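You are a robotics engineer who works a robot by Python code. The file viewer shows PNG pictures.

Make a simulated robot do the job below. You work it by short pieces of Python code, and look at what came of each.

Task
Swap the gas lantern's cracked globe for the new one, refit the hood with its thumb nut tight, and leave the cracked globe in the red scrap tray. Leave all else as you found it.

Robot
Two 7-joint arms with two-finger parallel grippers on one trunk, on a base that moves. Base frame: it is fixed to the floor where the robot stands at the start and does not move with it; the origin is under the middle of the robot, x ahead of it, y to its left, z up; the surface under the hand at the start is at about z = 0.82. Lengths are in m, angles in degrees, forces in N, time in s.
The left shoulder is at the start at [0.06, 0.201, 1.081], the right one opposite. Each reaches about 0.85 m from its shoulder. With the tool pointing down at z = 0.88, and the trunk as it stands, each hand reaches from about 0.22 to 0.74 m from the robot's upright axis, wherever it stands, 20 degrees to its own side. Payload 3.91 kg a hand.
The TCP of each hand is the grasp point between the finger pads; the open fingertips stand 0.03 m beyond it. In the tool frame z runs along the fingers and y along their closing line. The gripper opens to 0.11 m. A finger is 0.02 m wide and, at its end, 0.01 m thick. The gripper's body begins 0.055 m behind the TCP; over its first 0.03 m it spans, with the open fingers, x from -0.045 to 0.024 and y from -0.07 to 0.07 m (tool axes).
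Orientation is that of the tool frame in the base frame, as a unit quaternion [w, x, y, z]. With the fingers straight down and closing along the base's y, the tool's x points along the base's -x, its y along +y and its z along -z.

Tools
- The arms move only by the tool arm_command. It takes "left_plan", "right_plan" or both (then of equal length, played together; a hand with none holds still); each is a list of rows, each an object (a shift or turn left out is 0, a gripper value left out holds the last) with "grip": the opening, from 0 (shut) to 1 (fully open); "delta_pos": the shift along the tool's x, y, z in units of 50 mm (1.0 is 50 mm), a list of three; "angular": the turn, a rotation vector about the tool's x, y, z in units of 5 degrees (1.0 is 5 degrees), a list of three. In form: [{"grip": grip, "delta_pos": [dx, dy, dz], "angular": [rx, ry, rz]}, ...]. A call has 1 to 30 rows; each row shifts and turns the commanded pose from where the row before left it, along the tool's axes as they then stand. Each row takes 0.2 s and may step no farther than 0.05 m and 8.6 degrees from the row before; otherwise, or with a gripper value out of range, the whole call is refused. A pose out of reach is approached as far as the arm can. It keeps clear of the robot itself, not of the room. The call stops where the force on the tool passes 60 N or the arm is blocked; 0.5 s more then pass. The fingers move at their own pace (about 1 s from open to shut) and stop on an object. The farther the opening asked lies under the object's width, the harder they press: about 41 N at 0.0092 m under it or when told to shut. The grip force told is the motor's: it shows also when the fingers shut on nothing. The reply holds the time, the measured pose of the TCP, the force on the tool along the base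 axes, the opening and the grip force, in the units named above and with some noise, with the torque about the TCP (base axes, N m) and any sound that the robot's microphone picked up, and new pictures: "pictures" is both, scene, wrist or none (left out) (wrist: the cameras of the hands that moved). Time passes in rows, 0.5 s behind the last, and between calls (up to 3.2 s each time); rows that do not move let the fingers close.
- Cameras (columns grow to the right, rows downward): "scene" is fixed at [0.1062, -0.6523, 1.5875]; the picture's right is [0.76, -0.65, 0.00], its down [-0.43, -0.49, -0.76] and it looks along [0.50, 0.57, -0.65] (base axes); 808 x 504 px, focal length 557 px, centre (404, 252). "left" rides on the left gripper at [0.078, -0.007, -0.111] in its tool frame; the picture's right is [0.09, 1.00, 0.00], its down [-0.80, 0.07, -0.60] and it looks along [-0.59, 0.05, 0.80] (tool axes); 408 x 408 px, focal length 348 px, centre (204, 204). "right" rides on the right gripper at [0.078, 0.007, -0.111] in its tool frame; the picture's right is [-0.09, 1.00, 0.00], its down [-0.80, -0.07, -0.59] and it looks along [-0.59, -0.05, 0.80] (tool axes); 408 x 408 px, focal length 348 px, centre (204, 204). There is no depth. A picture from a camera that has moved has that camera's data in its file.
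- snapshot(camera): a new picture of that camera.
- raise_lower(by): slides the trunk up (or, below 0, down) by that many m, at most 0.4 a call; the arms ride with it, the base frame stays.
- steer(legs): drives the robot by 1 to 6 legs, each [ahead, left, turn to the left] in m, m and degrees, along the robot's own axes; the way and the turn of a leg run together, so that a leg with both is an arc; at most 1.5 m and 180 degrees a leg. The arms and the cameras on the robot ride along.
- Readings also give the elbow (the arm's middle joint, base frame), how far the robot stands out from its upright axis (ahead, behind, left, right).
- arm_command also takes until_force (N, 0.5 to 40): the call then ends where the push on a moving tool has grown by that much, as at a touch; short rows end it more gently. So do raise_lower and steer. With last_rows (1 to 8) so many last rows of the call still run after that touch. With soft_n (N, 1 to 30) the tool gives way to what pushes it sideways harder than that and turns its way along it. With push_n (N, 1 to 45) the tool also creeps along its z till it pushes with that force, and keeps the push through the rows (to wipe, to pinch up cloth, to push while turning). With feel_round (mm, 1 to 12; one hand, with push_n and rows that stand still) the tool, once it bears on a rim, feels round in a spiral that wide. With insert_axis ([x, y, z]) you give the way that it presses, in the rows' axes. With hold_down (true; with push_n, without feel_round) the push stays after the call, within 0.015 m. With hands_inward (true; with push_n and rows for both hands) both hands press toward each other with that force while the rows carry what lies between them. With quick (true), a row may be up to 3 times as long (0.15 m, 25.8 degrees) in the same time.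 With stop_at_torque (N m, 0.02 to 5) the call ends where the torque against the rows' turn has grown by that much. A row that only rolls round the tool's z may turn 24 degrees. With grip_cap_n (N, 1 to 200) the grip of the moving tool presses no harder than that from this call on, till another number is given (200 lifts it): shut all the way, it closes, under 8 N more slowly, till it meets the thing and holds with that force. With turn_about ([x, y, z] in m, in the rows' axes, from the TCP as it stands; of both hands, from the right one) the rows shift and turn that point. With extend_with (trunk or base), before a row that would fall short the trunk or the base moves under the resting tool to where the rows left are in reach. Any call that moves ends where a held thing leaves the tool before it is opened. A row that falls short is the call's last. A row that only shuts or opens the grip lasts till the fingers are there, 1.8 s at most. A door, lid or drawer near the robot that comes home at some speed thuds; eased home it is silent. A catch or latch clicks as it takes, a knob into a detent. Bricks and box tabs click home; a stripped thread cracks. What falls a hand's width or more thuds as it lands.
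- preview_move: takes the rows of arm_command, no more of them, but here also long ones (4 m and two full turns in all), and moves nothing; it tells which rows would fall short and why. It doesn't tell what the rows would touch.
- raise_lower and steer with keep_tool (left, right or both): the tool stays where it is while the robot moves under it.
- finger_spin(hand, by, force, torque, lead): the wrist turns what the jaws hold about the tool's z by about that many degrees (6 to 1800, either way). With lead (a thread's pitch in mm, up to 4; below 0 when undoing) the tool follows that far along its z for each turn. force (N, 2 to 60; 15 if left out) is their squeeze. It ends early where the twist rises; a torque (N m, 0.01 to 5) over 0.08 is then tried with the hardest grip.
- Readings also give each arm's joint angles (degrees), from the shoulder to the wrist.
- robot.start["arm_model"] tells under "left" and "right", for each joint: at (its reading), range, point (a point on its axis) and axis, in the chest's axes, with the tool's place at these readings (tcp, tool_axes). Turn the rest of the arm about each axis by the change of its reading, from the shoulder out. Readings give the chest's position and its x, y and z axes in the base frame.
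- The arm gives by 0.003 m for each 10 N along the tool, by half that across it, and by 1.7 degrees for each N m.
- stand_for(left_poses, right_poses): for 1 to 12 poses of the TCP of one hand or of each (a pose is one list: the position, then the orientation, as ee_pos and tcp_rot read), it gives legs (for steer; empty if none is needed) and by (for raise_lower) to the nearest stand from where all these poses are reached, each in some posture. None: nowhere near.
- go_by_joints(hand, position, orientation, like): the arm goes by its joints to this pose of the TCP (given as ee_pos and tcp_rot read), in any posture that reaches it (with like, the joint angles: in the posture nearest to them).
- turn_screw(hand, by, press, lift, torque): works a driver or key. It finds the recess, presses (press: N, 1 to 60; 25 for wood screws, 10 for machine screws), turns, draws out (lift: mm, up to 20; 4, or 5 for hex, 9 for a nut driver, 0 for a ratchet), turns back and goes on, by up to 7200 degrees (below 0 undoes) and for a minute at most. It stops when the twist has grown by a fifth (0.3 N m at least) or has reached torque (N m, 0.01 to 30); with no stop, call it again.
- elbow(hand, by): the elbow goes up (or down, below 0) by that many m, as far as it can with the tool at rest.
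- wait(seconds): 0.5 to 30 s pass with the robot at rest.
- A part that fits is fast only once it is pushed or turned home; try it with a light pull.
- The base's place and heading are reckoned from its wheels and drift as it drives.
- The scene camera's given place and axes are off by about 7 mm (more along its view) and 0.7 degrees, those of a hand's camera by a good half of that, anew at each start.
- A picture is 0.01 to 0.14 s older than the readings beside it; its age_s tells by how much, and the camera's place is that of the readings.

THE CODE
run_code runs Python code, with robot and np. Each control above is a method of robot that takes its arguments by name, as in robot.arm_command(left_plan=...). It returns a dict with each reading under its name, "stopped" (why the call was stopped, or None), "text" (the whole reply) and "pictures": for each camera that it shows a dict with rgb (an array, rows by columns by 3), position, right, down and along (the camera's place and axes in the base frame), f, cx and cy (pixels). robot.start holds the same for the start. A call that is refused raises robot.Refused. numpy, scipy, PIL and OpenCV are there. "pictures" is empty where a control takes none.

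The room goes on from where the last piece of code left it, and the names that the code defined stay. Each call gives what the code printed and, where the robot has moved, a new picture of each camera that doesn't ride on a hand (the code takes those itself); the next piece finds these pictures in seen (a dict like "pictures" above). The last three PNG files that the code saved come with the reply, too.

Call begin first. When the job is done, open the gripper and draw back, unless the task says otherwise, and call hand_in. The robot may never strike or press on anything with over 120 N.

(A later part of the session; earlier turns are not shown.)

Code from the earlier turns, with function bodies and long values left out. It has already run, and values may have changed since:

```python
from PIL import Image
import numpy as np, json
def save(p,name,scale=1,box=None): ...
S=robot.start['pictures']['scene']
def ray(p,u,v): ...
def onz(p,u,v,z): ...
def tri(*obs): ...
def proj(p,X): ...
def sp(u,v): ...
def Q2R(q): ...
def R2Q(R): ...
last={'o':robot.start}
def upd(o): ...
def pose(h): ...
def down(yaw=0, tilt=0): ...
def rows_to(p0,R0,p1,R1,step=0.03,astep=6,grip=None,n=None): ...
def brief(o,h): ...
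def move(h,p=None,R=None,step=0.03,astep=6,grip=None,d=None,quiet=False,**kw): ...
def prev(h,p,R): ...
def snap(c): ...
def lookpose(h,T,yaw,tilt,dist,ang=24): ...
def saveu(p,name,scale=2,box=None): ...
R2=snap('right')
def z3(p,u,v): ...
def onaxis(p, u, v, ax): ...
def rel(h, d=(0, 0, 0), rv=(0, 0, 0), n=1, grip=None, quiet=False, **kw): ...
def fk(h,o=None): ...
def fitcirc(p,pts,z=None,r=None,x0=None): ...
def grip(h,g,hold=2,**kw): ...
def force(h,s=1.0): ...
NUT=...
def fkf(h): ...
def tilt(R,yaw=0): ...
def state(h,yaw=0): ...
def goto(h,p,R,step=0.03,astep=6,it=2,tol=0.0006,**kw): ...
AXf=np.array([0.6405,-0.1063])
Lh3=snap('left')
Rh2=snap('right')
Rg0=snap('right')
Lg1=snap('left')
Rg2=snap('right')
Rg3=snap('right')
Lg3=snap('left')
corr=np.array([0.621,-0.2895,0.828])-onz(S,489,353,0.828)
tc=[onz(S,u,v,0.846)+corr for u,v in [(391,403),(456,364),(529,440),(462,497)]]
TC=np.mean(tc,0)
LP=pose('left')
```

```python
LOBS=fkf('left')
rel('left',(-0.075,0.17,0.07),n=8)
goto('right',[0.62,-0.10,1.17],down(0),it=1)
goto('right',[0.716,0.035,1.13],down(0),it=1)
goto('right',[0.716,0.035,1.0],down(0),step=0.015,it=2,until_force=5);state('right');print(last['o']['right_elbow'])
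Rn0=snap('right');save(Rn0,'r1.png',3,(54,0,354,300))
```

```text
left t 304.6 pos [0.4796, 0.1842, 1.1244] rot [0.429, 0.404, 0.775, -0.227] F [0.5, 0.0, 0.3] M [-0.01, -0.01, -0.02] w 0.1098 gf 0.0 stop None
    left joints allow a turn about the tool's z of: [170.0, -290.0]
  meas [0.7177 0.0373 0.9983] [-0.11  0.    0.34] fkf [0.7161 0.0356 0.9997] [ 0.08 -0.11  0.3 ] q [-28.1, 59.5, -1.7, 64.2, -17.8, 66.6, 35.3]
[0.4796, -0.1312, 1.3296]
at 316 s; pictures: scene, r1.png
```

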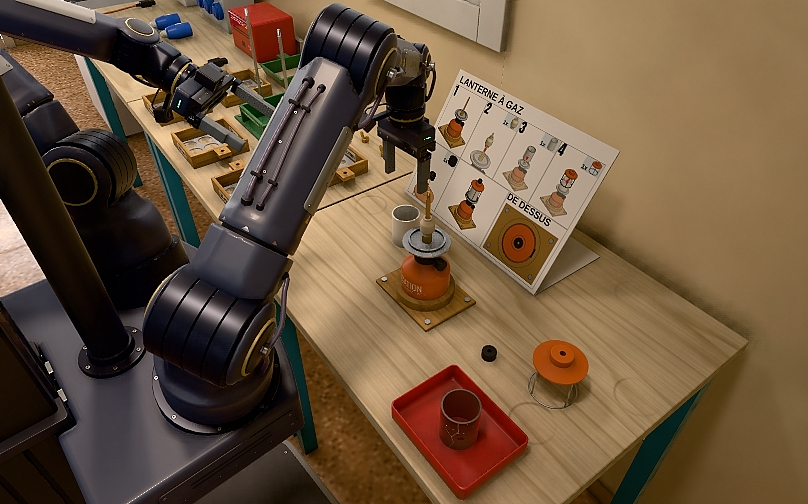

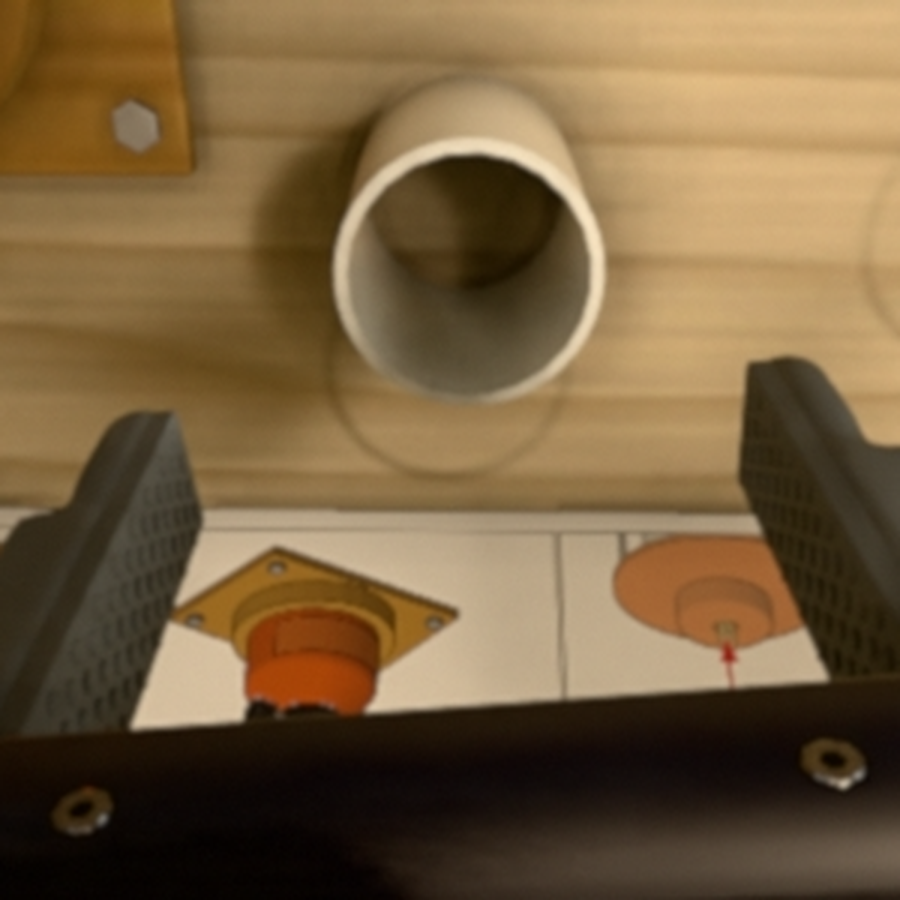

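```python
NG=np.array([0.7186,0.0372])
goto('right',[*NG,0.94],down(0),step=0.01,it=2,until_force=4);state('right');print(last['o']['right_elbow'])
save(snap('right'),'r0.png',3,(54,0,354,300))
goto('right',[*NG,0.892],down(0),step=0.005,it=2,until_force=3);state('right');print(last['o']['right_elbow'])
Rn1=snap('right');save(Rn1,'r1.png',3,(54,0,354,300))
```

```text
meas [0.7193 0.0388 0.94  ] [ 0.    0.11 -0.34] fkf [0.7188 0.0372 0.9403] [-0.06  0.03 -0.35] q [-26.7, 65.1, -2.6, 64.9, -18.2, 60.2, 36.2]
[0.5005, -0.1213, 1.3001]
  meas [0.7202 0.0377 0.891 ] [-0.11  0.23  0.23] fkf [0.7189 0.0369 0.892 ] [-0.07  0.09  0.18] q [-25.4, 69.9, -3.2, 64.9, -18.7, 55.2, 35.9]
[0.5141, -0.1155, 1.2762]
at 322 s; pictures: scene, r0.png, r1.png
```

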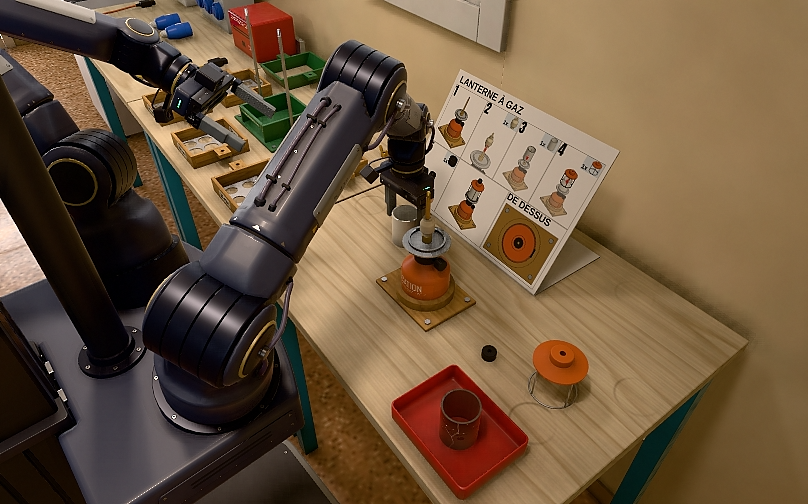

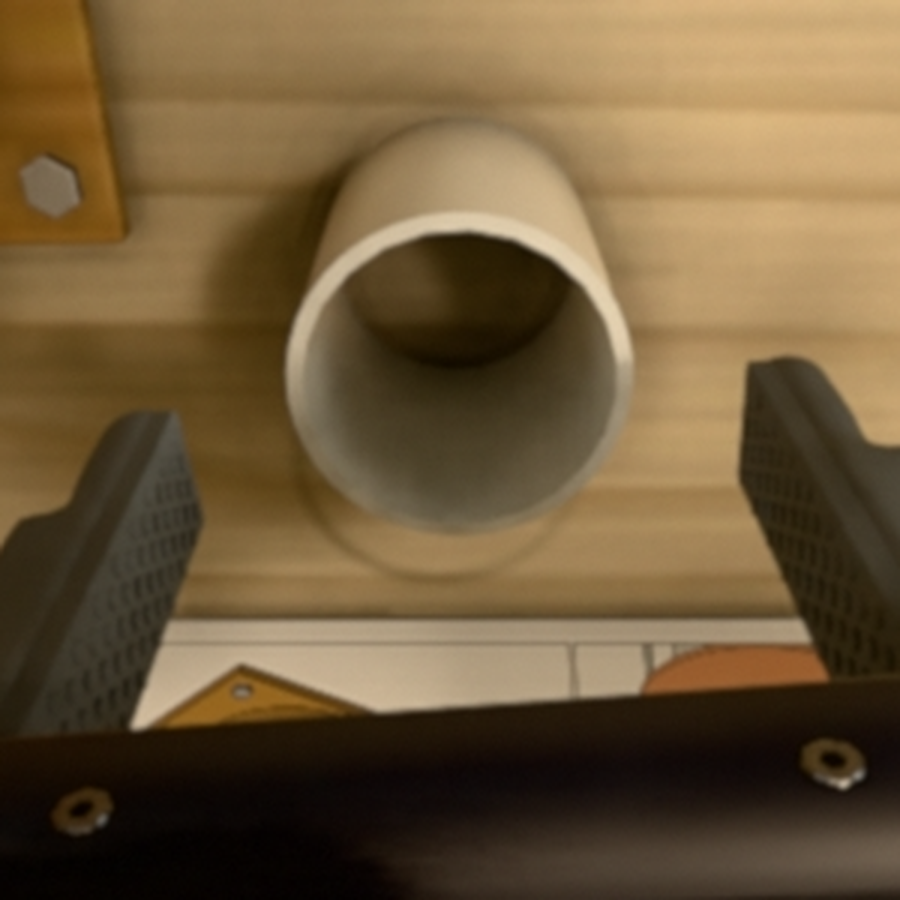

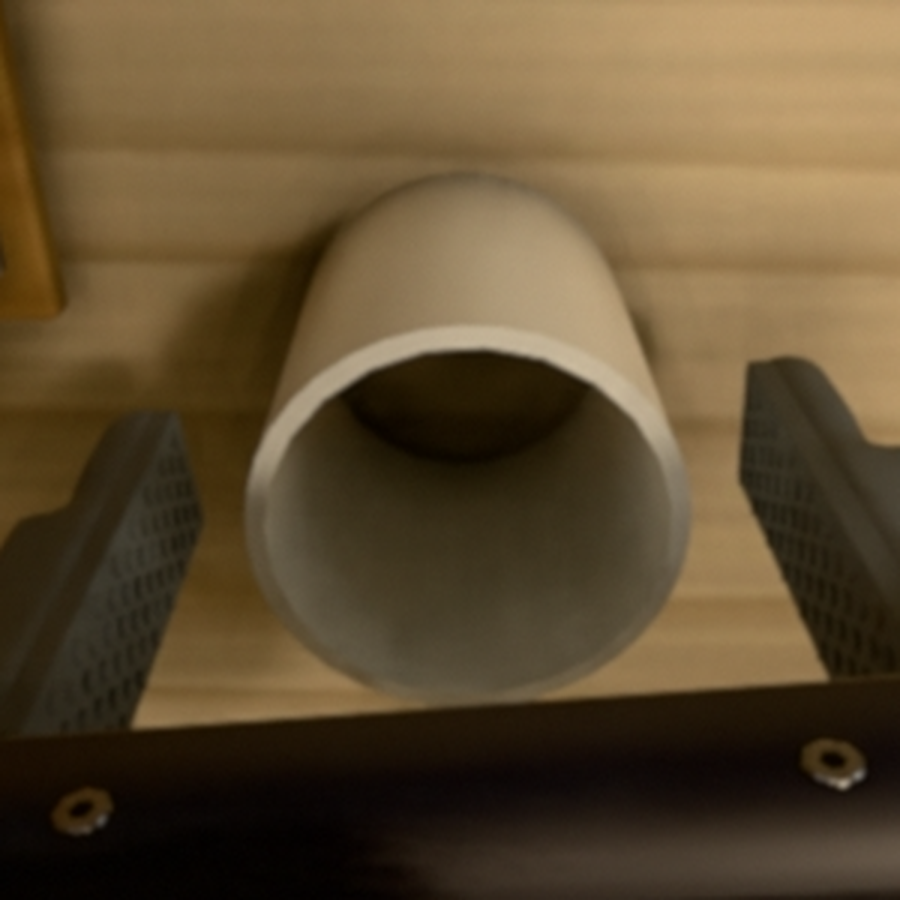

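```python
rel('right',(-0.0006,0,-0.0008),n=1);state('right')
grip('right',0.6,hold=2,grip_cap_n=7)
grip('right',0.0,hold=8,grip_cap_n=7)
grip('right',0.0,hold=3,grip_cap_n=12);force('right',1.0);state('right')
NGf=fkf('right')
Rn2=snap('right');save(Rn2,'r0.png',3,(54,0,354,300))
rel('right',(0,0,0.02),n=8,until_force=5);force('right',1.0)
Rn3=snap('right');save(Rn3,'r1.png',3,(54,0,354,300))
```

```text
right t 322.7 pos [0.7194, 0.0378, 0.8909] rot [-0.002, -0.002, 1.0, -0.001] F [-0.1, 0.2, -0.4] M [0.01, -0.01, 0.02] w 0.0828 gf 0.0 stop None
    right joints allow a turn about the tool's z of: [170.0, -230.0]
  meas [0.7194 0.0378 0.8909] [-0.11  0.23  0.23] fkf [0.7187 0.0372 0.8911] [-0.05  0.09  0.11] q [-25.4, 70.0, -3.2, 64.9, -18.7, 55.1, 36.0]
right t 325.9 pos [0.7194, 0.0381, 0.8905] rot [0.001, -0.001, 1.0, 0.001] F [0.1, -0.4, 0.2] M [-0.03, 0.0, 0.0] w 0.0669 gf 0.7 stop None
    right joints allow a turn about the tool's z of: [170.0, -230.0]
right t 328.8 pos [0.7192, 0.0376, 0.8901] rot [-0.002, -0.001, 1.0, 0.0] F [0.2, 0.8, 0.2] M [0.04, 0.03, 0.01] w 0.0575 gf 8.2 stop None
    right joints allow a turn about the tool's z of: [170.0, -230.0]
right t 329.7 pos [0.719, 0.0379, 0.8898] rot [-0.001, -0.001, 1.0, 0.003] F [0.0, -0.9, -1.0] M [-0.01, -0.01, -0.02] w 0.0573 gf 11.4 stop None
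    right joints allow a turn about the tool's z of: [170.0, -230.0]
  F [0.7, -0.8, 1.0] M [-0.01, -0.02, 0.03] w 0.0573 gf 11.8
  meas [0.719  0.0379 0.8898] [0.34 0.11 0.11] fkf [0.7184 0.0375 0.8907] [ 0.32 -0.15  0.23] q [-25.3, 69.8, -3.1, 65.4, -18.7, 54.4, 35.9]
right t 332.7 pos [0.7202, 0.0381, 0.9087] rot [-0.001, -0.001, 1.0, 0.003] F [0.5, -0.1, -0.3] M [0.02, -0.02, 0.02] w 0.0573 gf 12.0 stop None
    right joints allow a turn about the tool's z of: [170.0, -230.0]
  F [-0.6, 0.1, -0.7] M [0.01, 0.01, -0.02] w 0.0573 gf 12.2
at 334 s; pictures: scene, r0.png, r1.png
```

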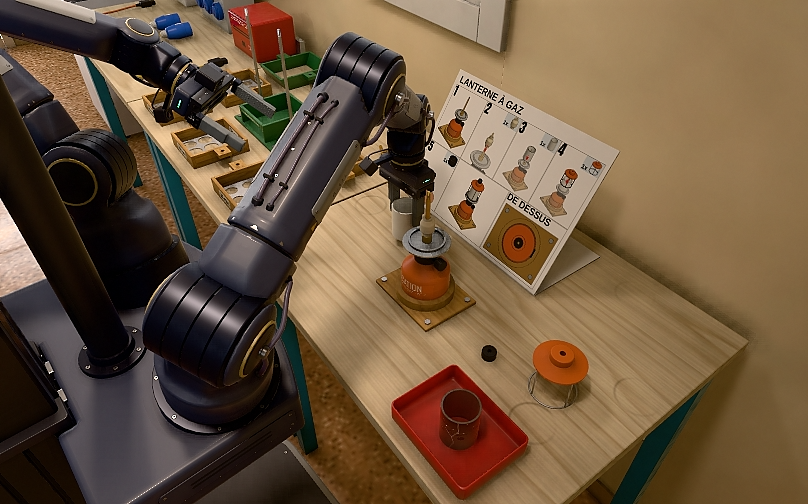

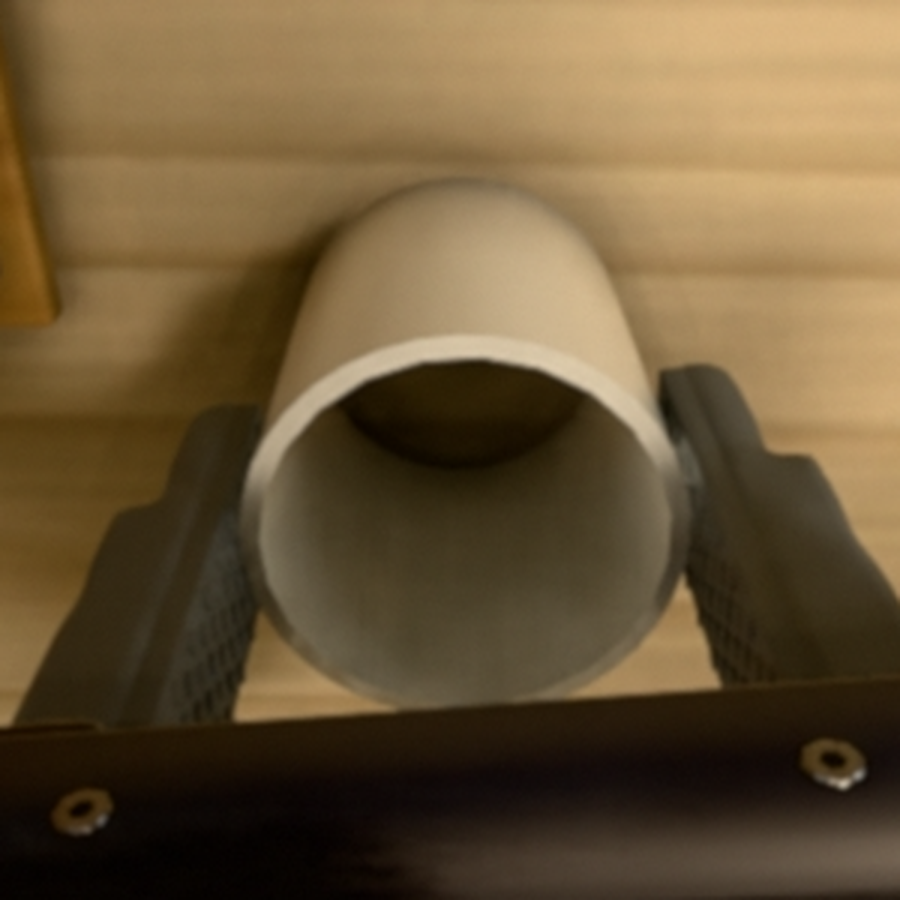

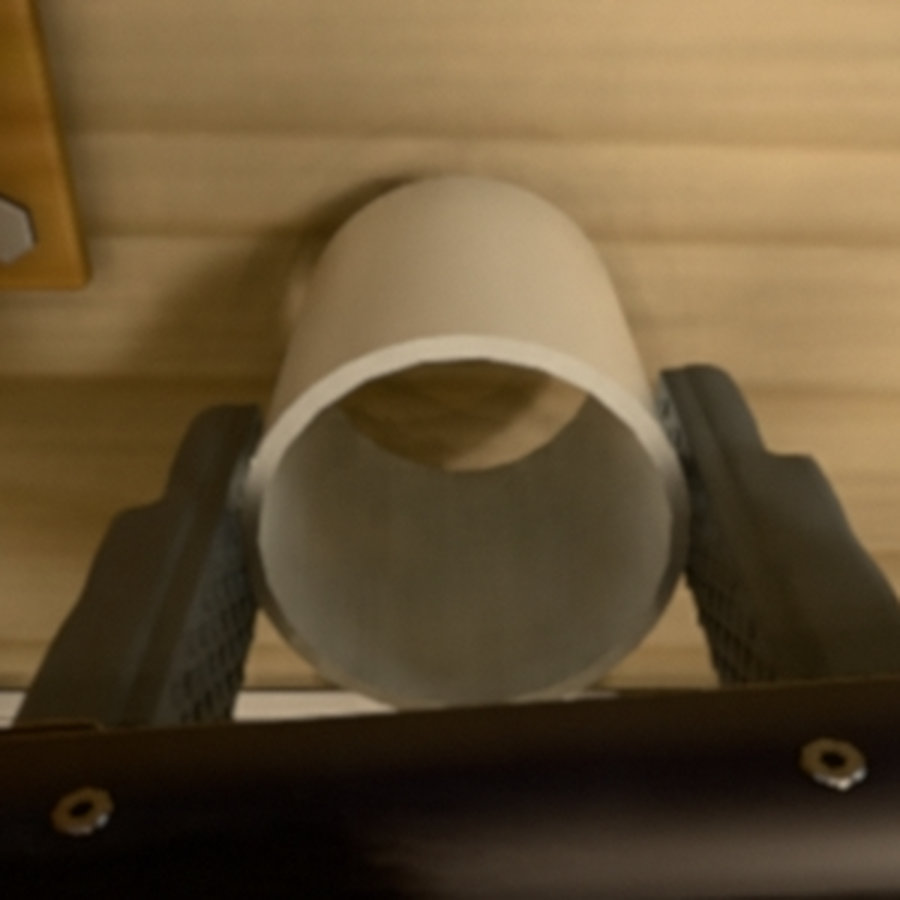

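```python
goto('right',[0.715,0.037,1.16],down(0),step=0.02,it=1)
goto('right',[0.640,-0.1065,1.16],down(0),step=0.02,it=2);state('right')
goto('left',LOBS[0]+[-0.02,0.04,0.01],LOBS[1],it=1)
goto('left',LOBS[0],LOBS[1],step=0.01,it=2);print(fkf('left')[0],LOBS[0])
goto('right',[0.640,-0.1065,1.14],down(0),step=0.006,it=2);state('right')
Rq=snap('right');save(Rq,'r1.png',3,(54,0,354,300))
Lq=snap('left');save(Lq,'l1.png',3,(54,0,354,300))
```

```text
meas [ 0.6404 -0.1072  1.1598] [-0.11 -0.46  0.23] fkf [ 0.6386 -0.1067  1.1601] [-0.08 -0.47  0.13] q [-25.6, 26.8, -3.9, 82.7, -17.4, 78.4, 26.4]
[0.5533 0.0131 1.0567] [0.554  0.0135 1.0562]
  meas [ 0.6419 -0.1062  1.1386] [ 0.23  0.23 -0.23] fkf [ 0.6402 -0.1065  1.1396] [ 0.05  0.14 -0.21] q [-24.7, 28.1, -4.1, 84.5, -17.2, 75.6, 26.6]
at 347 s; pictures: scene, r1.png, l1.png
```

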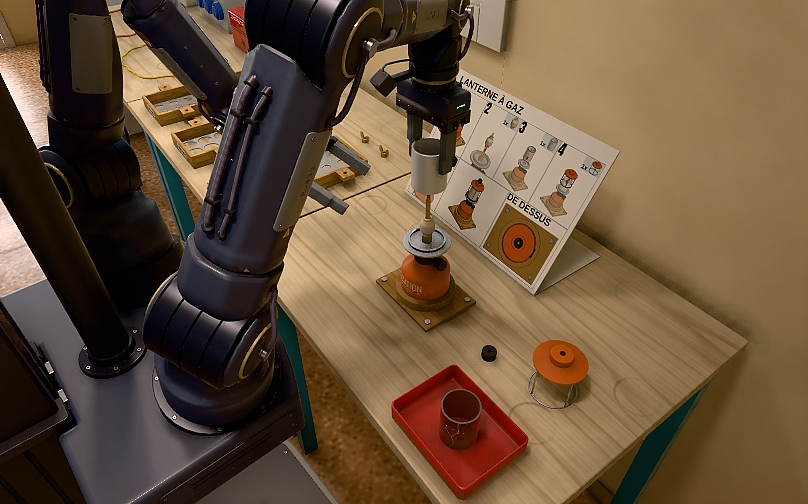

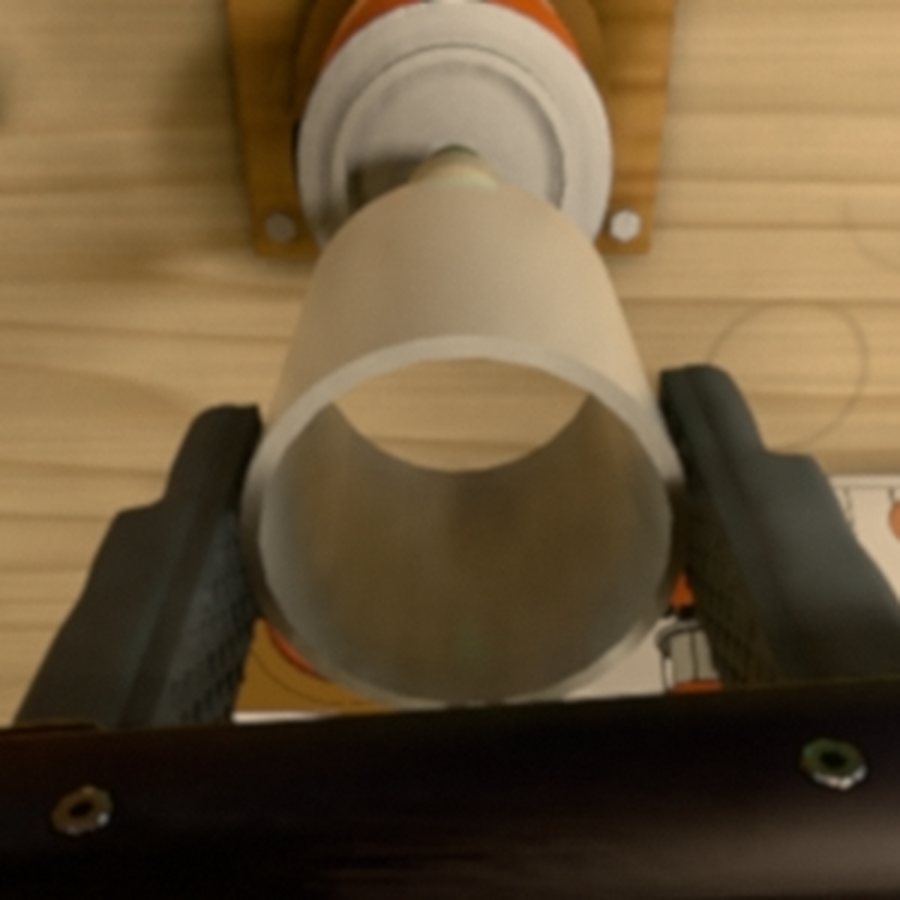

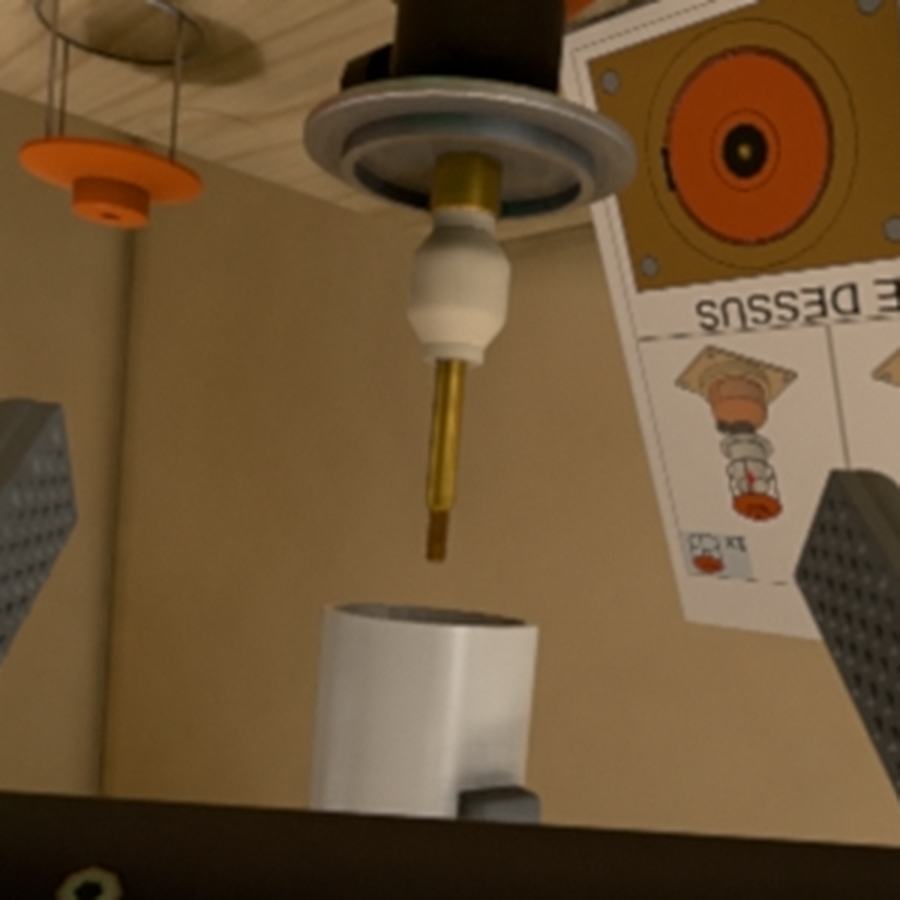

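```python
for z in [1.10,1.06,1.034]:
    o=goto('right',[0.640,-0.1066,z],down(0),step=0.004,it=2,until_force=2.5);state('right')
    if o['stopped']: break
Rq=snap('right');Lq=snap('left')
def pair(a,b,name,box,scale):
    ims=[Image.fromarray(x['rgb']).crop(box) for x in (a,b)]
    ims=[i.resize((i.width*scale,i.height*scale),Image.LANCZOS) for i in ims]
    W=Image.new('RGB',(ims[0].width,ims[0].height*2)); W.paste(ims[0],(0,0));W.paste(ims[1],(0,ims[0].height));W.save(name)
pair(Rg3,Rq,'r1.png',(120,10,300,120),5)
pair(Lg3,Lq,'l1.png',(140,15,280,95),7)
```

```text
meas [ 0.6421 -0.1073  1.0991] [-0.23  0.11  0.23] fkf [ 0.6407 -0.1059  1.1001] [-0.3  -0.1   0.41] q [-23.7, 30.2, -4.6, 88.9, -18.1, 68.9, 26.8]
  meas [ 0.6409 -0.1078  1.0589] [ 0.23 -0.34 -0.23] fkf [ 0.6395 -0.107   1.0596] [ 0.18 -0.17 -0.16] q [-22.2, 32.6, -5.2, 93.0, -18.4, 61.8, 27.5]
  meas [ 0.641  -0.1056  1.0342] [-0.34  0.11  0.23] fkf [ 0.6398 -0.1062  1.0346] [-0.17  0.1   0.29] q [-21.6, 35.0, -5.6, 94.4, -19.0, 58.3, 27.6]
at 356 s; pictures: scene, r1.png, l1.png
```

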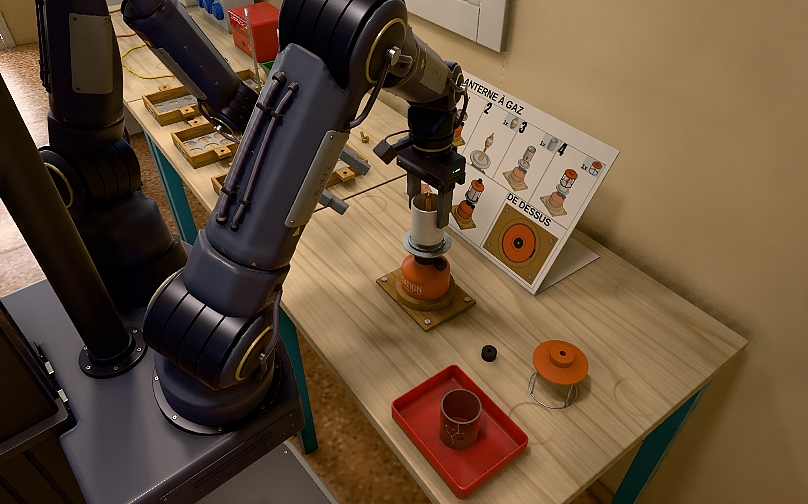

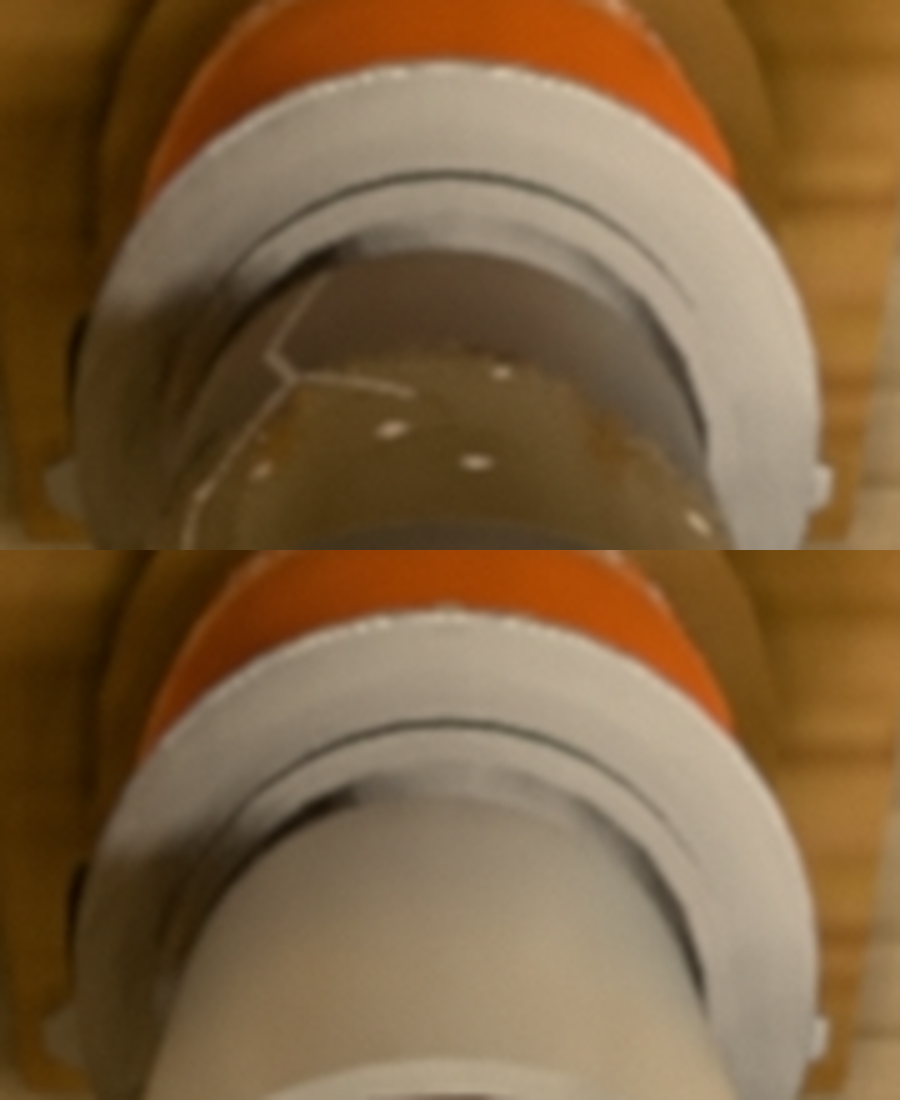

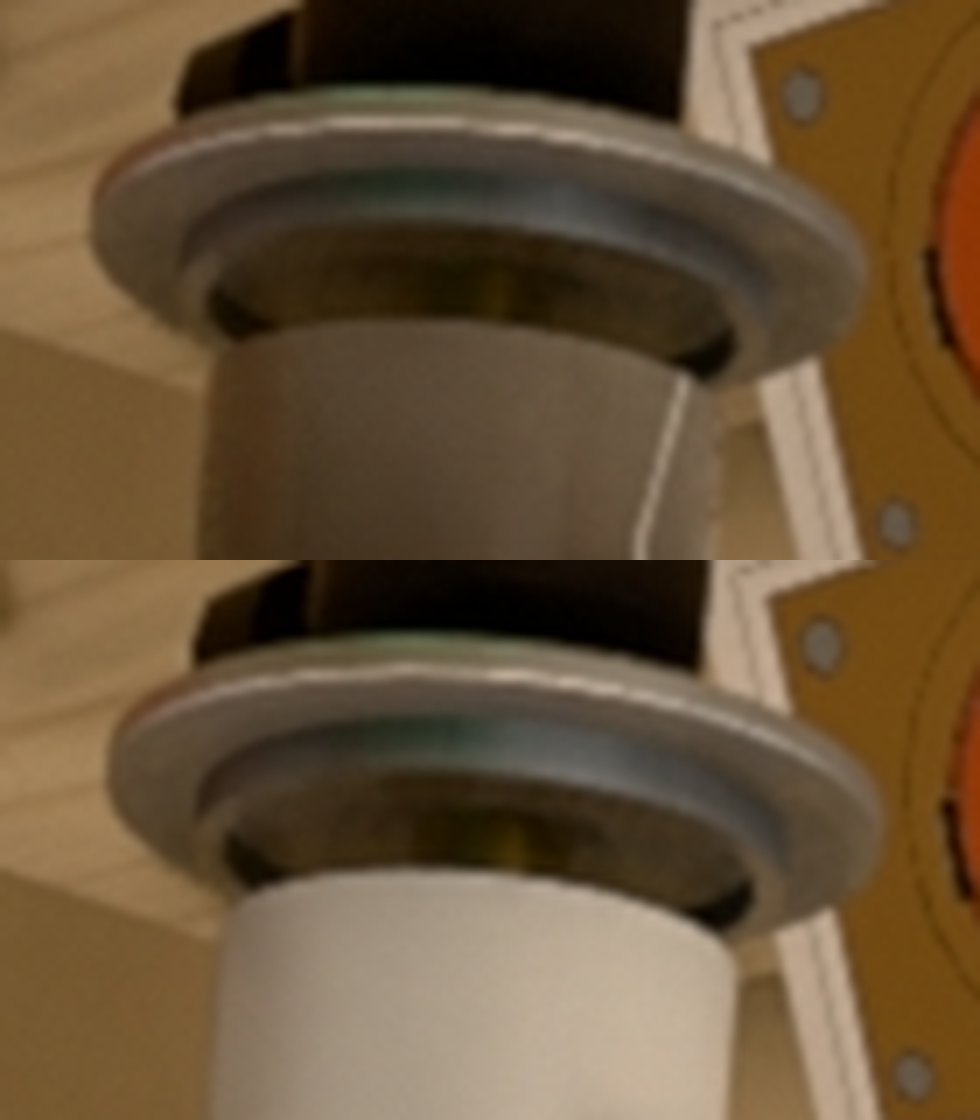

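```python
rel('right',(0.0003,0,-0.003),n=3,until_force=2.5)
o=rel('right',(0,0,-0.014),n=28,until_force=2.5);state('right');force('right',1.5)
Rq=snap('right');Lq=snap('left')
pair(Rg2,Rq,'r1.png',(120,10,300,120),5)
pair(Lg1,Lq,'l1.png',(130,15,290,165),4)
```

```text
right t 356.7 pos [0.6428, -0.1066, 1.0315] rot [-0.001, -0.002, 1.0, -0.003] F [1.0, -0.9, -0.8] M [-0.01, 0.01, -0.01] w 0.0573 gf 12.1 stop None
    right joints allow a turn about the tool's z of: [200.0, -220.0]
right t 360.0 pos [0.6418, -0.1073, 1.0253] rot [-0.001, -0.002, 1.0, -0.003] F [0.0, 0.3, -1.3] M [-0.01, 0.0, 0.05] w 0.0573 gf 12.1 stop stopped in row 14 (right hand): the force on the tool changed by as much as was asked; the commanded pose now lies on the row's line, as far along as the tool got
    right joints allow a turn about the tool's z of: [200.0, -230.0] | stopped in row 14 (right hand): the force on the tool changed by as much as was asked; the commanded pose now lies on the row's line, as far along as the tool got
  meas [ 0.6418 -0.1073  1.0253] [-0.34  0.11  0.23] fkf [ 0.6403 -0.106   1.0258] [-0.21  0.14  0.43] q [-21.3, 35.9, -5.7, 94.8, -19.2, 57.0, 27.6]
  F [0.9, 0.0, -1.2] M [-0.02, 0.05, -0.05] w 0.0573 gf 12.2
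at 361 s; pictures: scene, r1.png, l1.png
```

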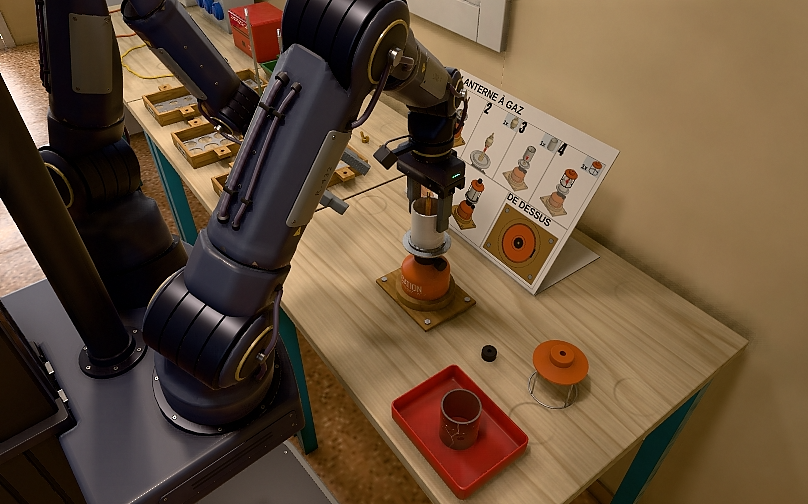

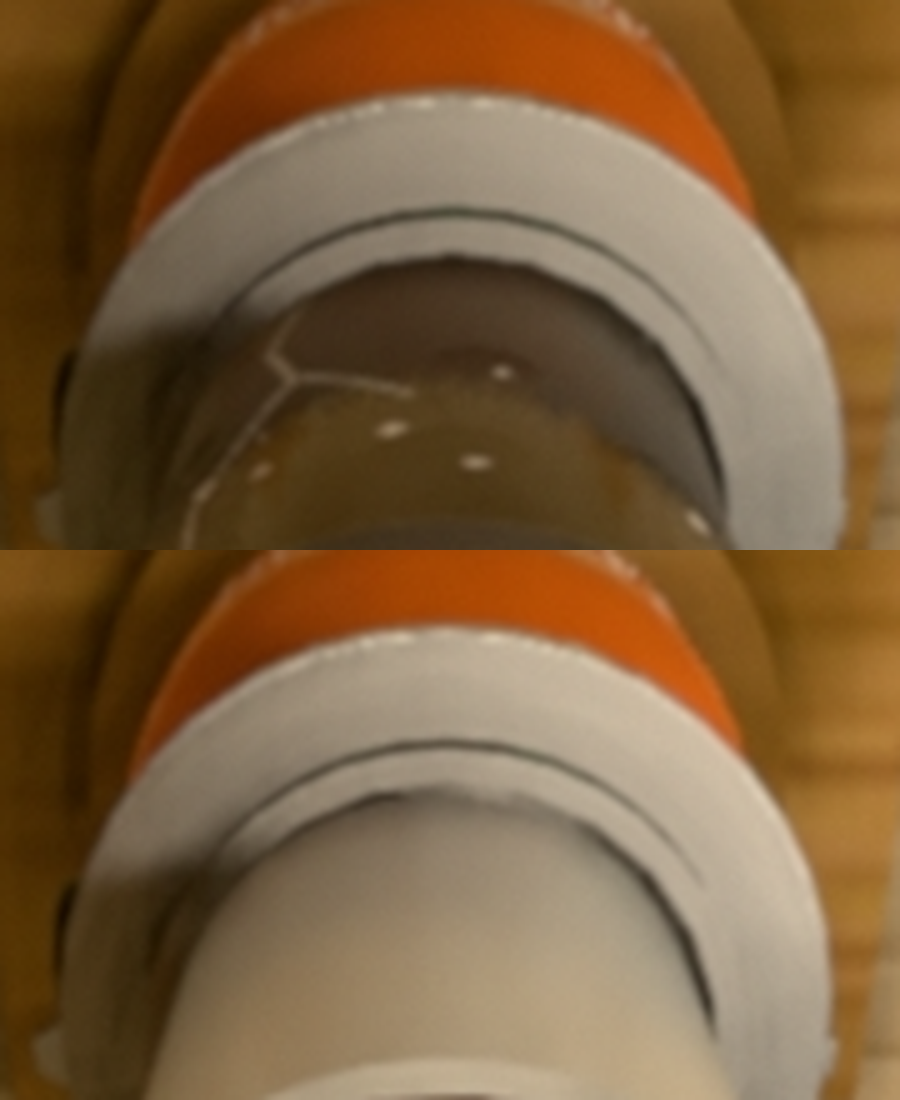

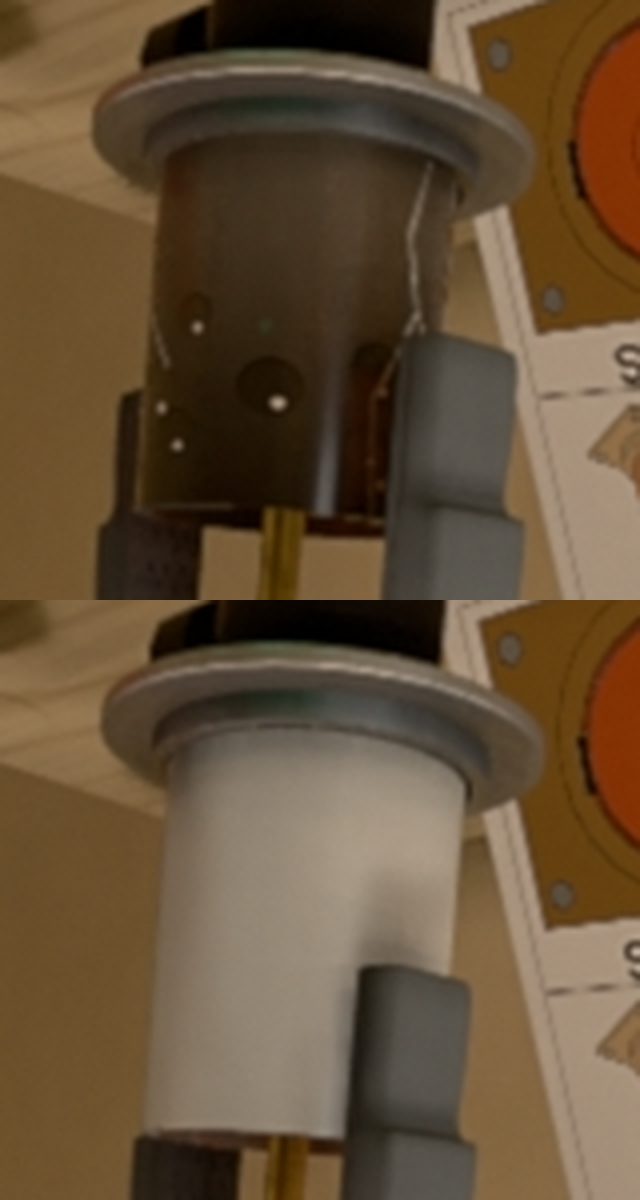

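```python
def fm(h='right',n=8):
    Fs=[];Ms=[]
    for i in range(n):
        o=upd(robot.wait(seconds=0.5));Fs.append(o[h+'_mean force']);Ms.append(o[h+'_moment'])
    return np.mean(Fs,0),np.mean(Ms,0)
F0,M0=fm();print(F0,M0)
rel('right',(0,0,-0.0007),n=1);F1,M1=fm(n=4);print(F1,M1);state('right')
if F1[2]-F0[2]<2.5:
    rel('right',(0,0,-0.0006),n=1)
F1,M1=fm(n=12);print(F1,M1);state('right')
dF=F1-F0;dM=M1-M0
# r x F = M with r_z=0.07 below the TCP
rz=-0.07
ry=(dM[0]+rz*dF[1])/dF[2]; rx=(rz*dF[0]-dM[1])/dF[2]; print('contact',rx,ry,dF,dM)
```

```text
[-0.0213  0.115  -0.8063] [ 0.0038  0.005  -0.0013]
right t 365.8 pos [0.6415, -0.1077, 1.0254] rot [-0.001, -0.002, 1.0, -0.002] F [0.6, 0.9, -0.4] M [0.02, 0.02, -0.04] w 0.0573 gf 12.1 stop None
    right joints allow a turn about the tool's z of: [200.0, -230.0]
[ 0.135  0.11  -0.83 ] [ 0.0075 -0.0075 -0.0025]
  meas [ 0.6415 -0.1077  1.0254] [-0.23  0.11  0.23] fkf [ 0.6398 -0.1063  1.026 ] [-0.2   0.14  0.42] q [-21.3, 35.8, -5.7, 94.9, -19.2, 57.0, 27.6]
right t 368.4 pos [0.6412, -0.1055, 1.0242] rot [-0.001, -0.002, 1.0, -0.003] F [-1.3, 1.0, -0.7] M [-0.04, 0.01, -0.01] w 0.0573 gf 12.2 stop None
    right joints allow a turn about the tool's z of: [200.0, -230.0]
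[-0.0775  0.0892 -0.7733] [-0.0017  0.0058  0.0033]
  meas [ 0.6408 -0.1057  1.0243] [-0.34  0.11  0.23] fkf [ 0.6396 -0.1059  1.0249] [-0.17  0.15  0.38] q [-21.3, 35.9, -5.7, 95.0, -19.2, 56.8, 27.7]
contact 0.09430379746835434 -0.10962025316455683 [-0.0563 -0.0258  0.0329] [-0.0054  0.0008  0.0046]
at 375 s; pictures: scene
```

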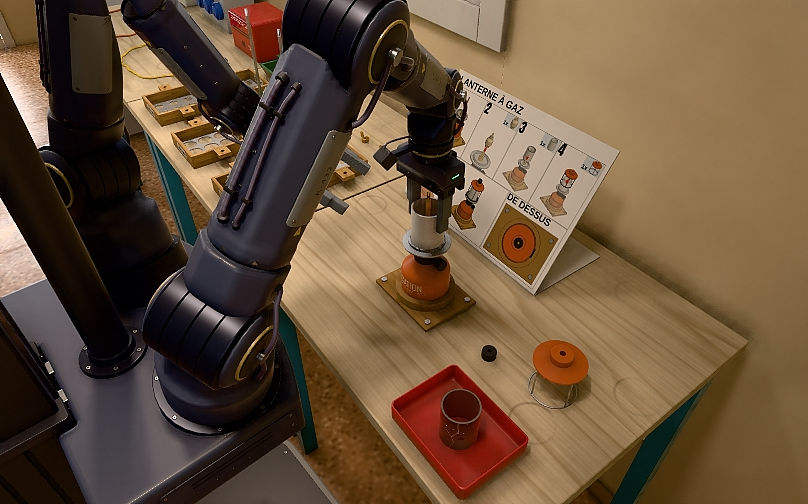

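```python
for i in range(8):
    rel('right',(0,0,-0.0008),n=1,quiet=True);F1,M1=fm(n=2);print(fkf('right')[0],last['o']['right_ee_pos'],F1,M1)
    if F1[2]-F0[2]>1.5: break
Rq=snap('right');Lq=snap('left')
pair(Rg2,Rq,'r1.png',(120,10,300,120),5)
pair(Lg1,Lq,'l1.png',(130,15,290,165),4)
```

```text
[ 0.6402 -0.106   1.0241] [0.6413, -0.1054, 1.023] [ 0.13  -0.155 -0.725] [-0.02   0.015  0.   ]
[ 0.641  -0.106   1.0225] [0.6419, -0.1072, 1.023] [-0.31   0.255 -1.16 ] [0.    0.03  0.005]
[ 0.641  -0.106   1.0225] [0.6419, -0.1072, 1.023] [-0.56   0.195 -0.595] [0.025 0.08  0.025]
[ 0.6421 -0.1058  1.0221] [0.6428, -0.1054, 1.0222] [-2.28  0.95  0.1 ] [ 0.04  0.13 -0.02]
[ 0.6417 -0.1065  1.0217] [0.6424, -0.1062, 1.0205] [-1.81   1.405  0.485] [ 0.105  0.115 -0.01 ]
[ 0.6414 -0.1071  1.021 ] [0.6423, -0.1063, 1.0205] [-1.755  1.82   1.51 ] [0.14  0.065 0.   ]
at 383 s; pictures: scene, r1.png, l1.png
```

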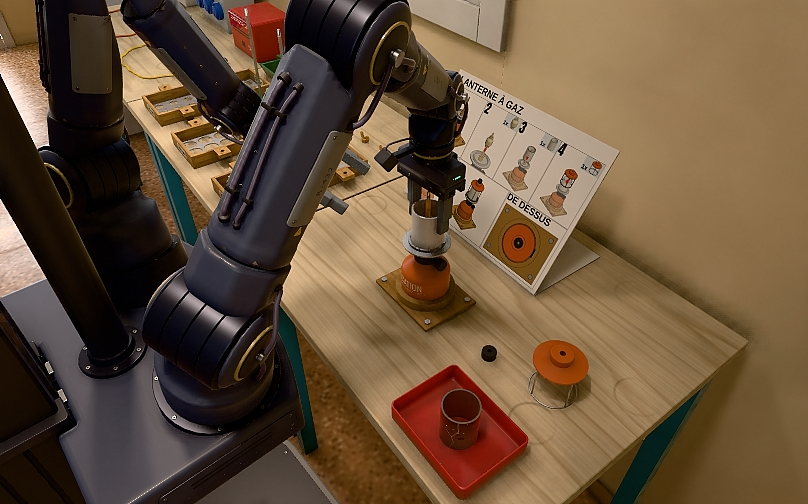

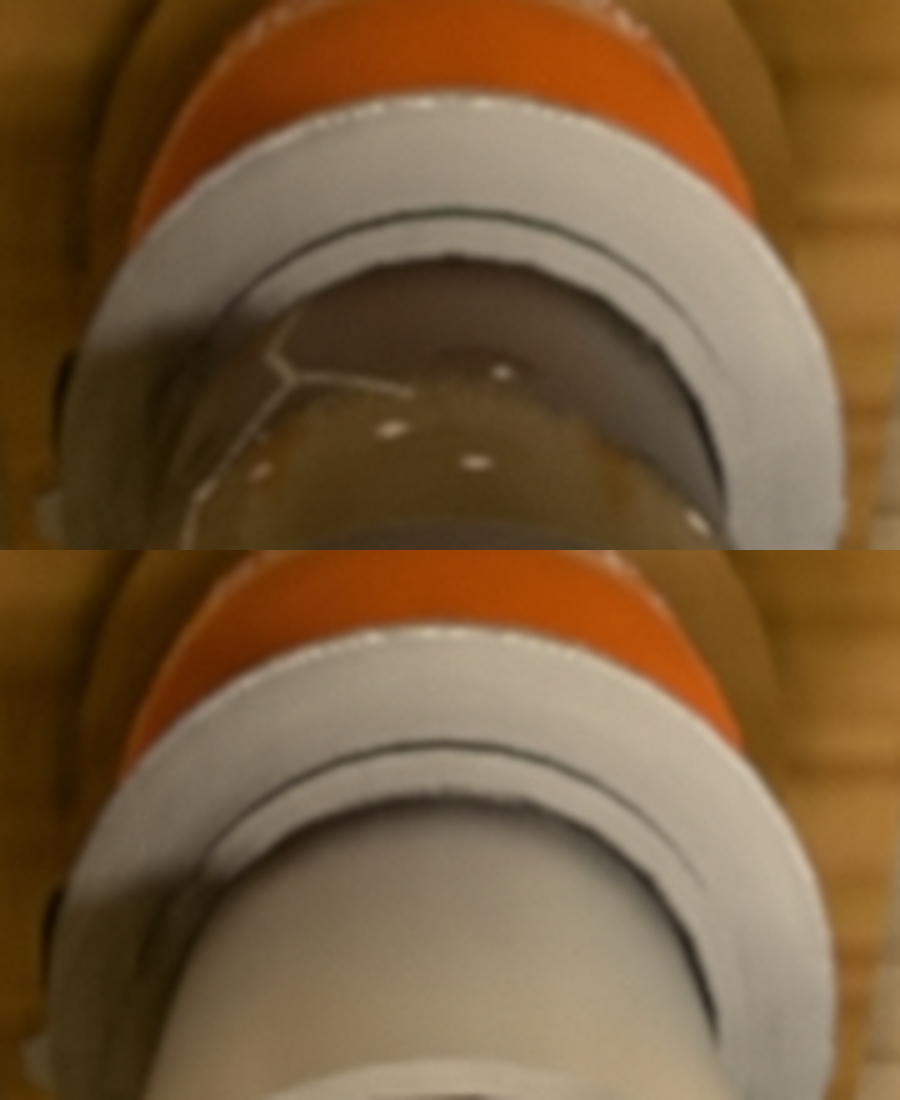

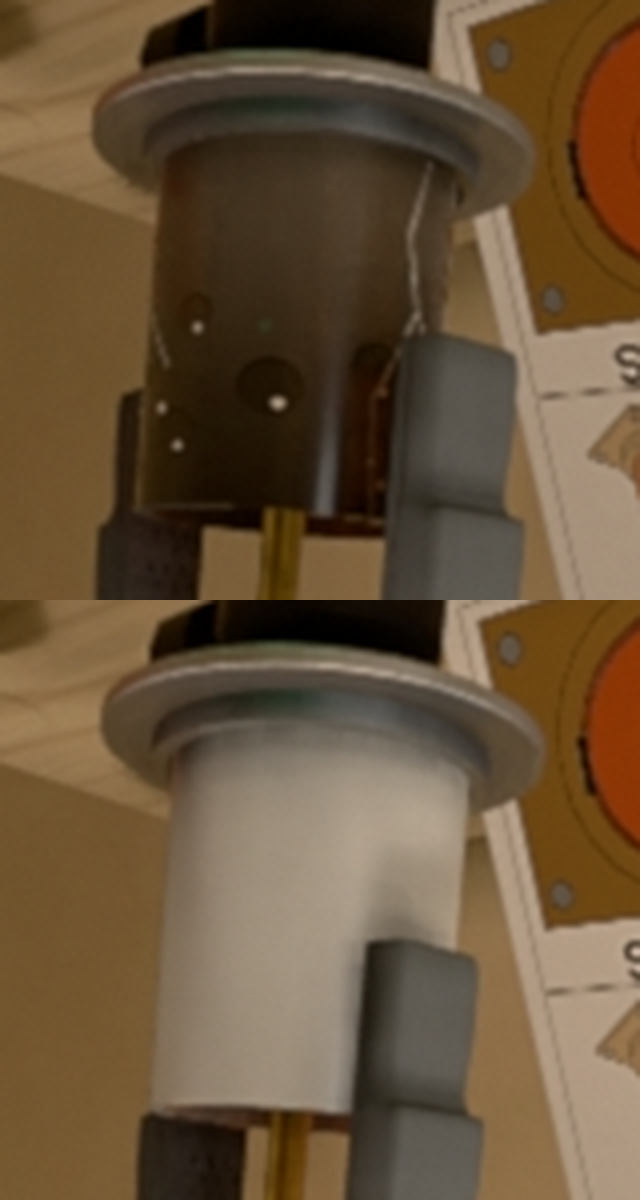

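```python
rel('right',(-0.0008,0.0004,0),n=1)
grip('right',0.56,hold=2);grip('right',0.75,hold=2)
Rq=snap('right');save(Rq,'r0.png',3,(54,0,354,300))
goto('right',[*AXf,1.1305],down(0),step=0.008,it=2);state('right')
Rq2=snap('right');Lq2=snap('left')
pair(Rg0,Rq2,'r1.png',(124,0,284,140),4)
pair(Lh3,Lq2,'l1.png',(130,15,290,195),3)
```

```text
right t 382.9 pos [0.6422, -0.1062, 1.0204] rot [-0.002, -0.003, 1.0, 0.0] F [-1.6, 1.0, 5.0] M [0.04, -0.07, 0.01] w 0.0573 gf 12.2 stop None
    right joints allow a turn about the tool's z of: [200.0, -230.0]
right t 384.9 pos [0.6426, -0.1067, 1.0206] rot [-0.004, -0.003, 1.0, 0.0] F [0.1, -0.3, 0.3] M [0.0, 0.04, -0.01] w 0.062 gf 0.0 stop None
    right joints allow a turn about the tool's z of: [200.0, -230.0]
right t 386.1 pos [0.6424, -0.1067, 1.0204] rot [-0.002, -0.003, 1.0, 0.001] F [0.0, -0.7, 0.6] M [-0.01, -0.02, 0.02] w 0.0824 gf 0.1 stop None
    right joints allow a turn about the tool's z of: [200.0, -230.0]
  meas [ 0.6426 -0.1056  1.1314] [ 0.    0.23 -0.23] fkf [ 0.6406 -0.1061  1.1309] [ 0.02  0.19 -0.16] q [-24.6, 28.6, -4.4, 85.4, -17.2, 74.2, 26.6]
at 390 s; pictures: scene, r0.png, r1.png, l1.png
```

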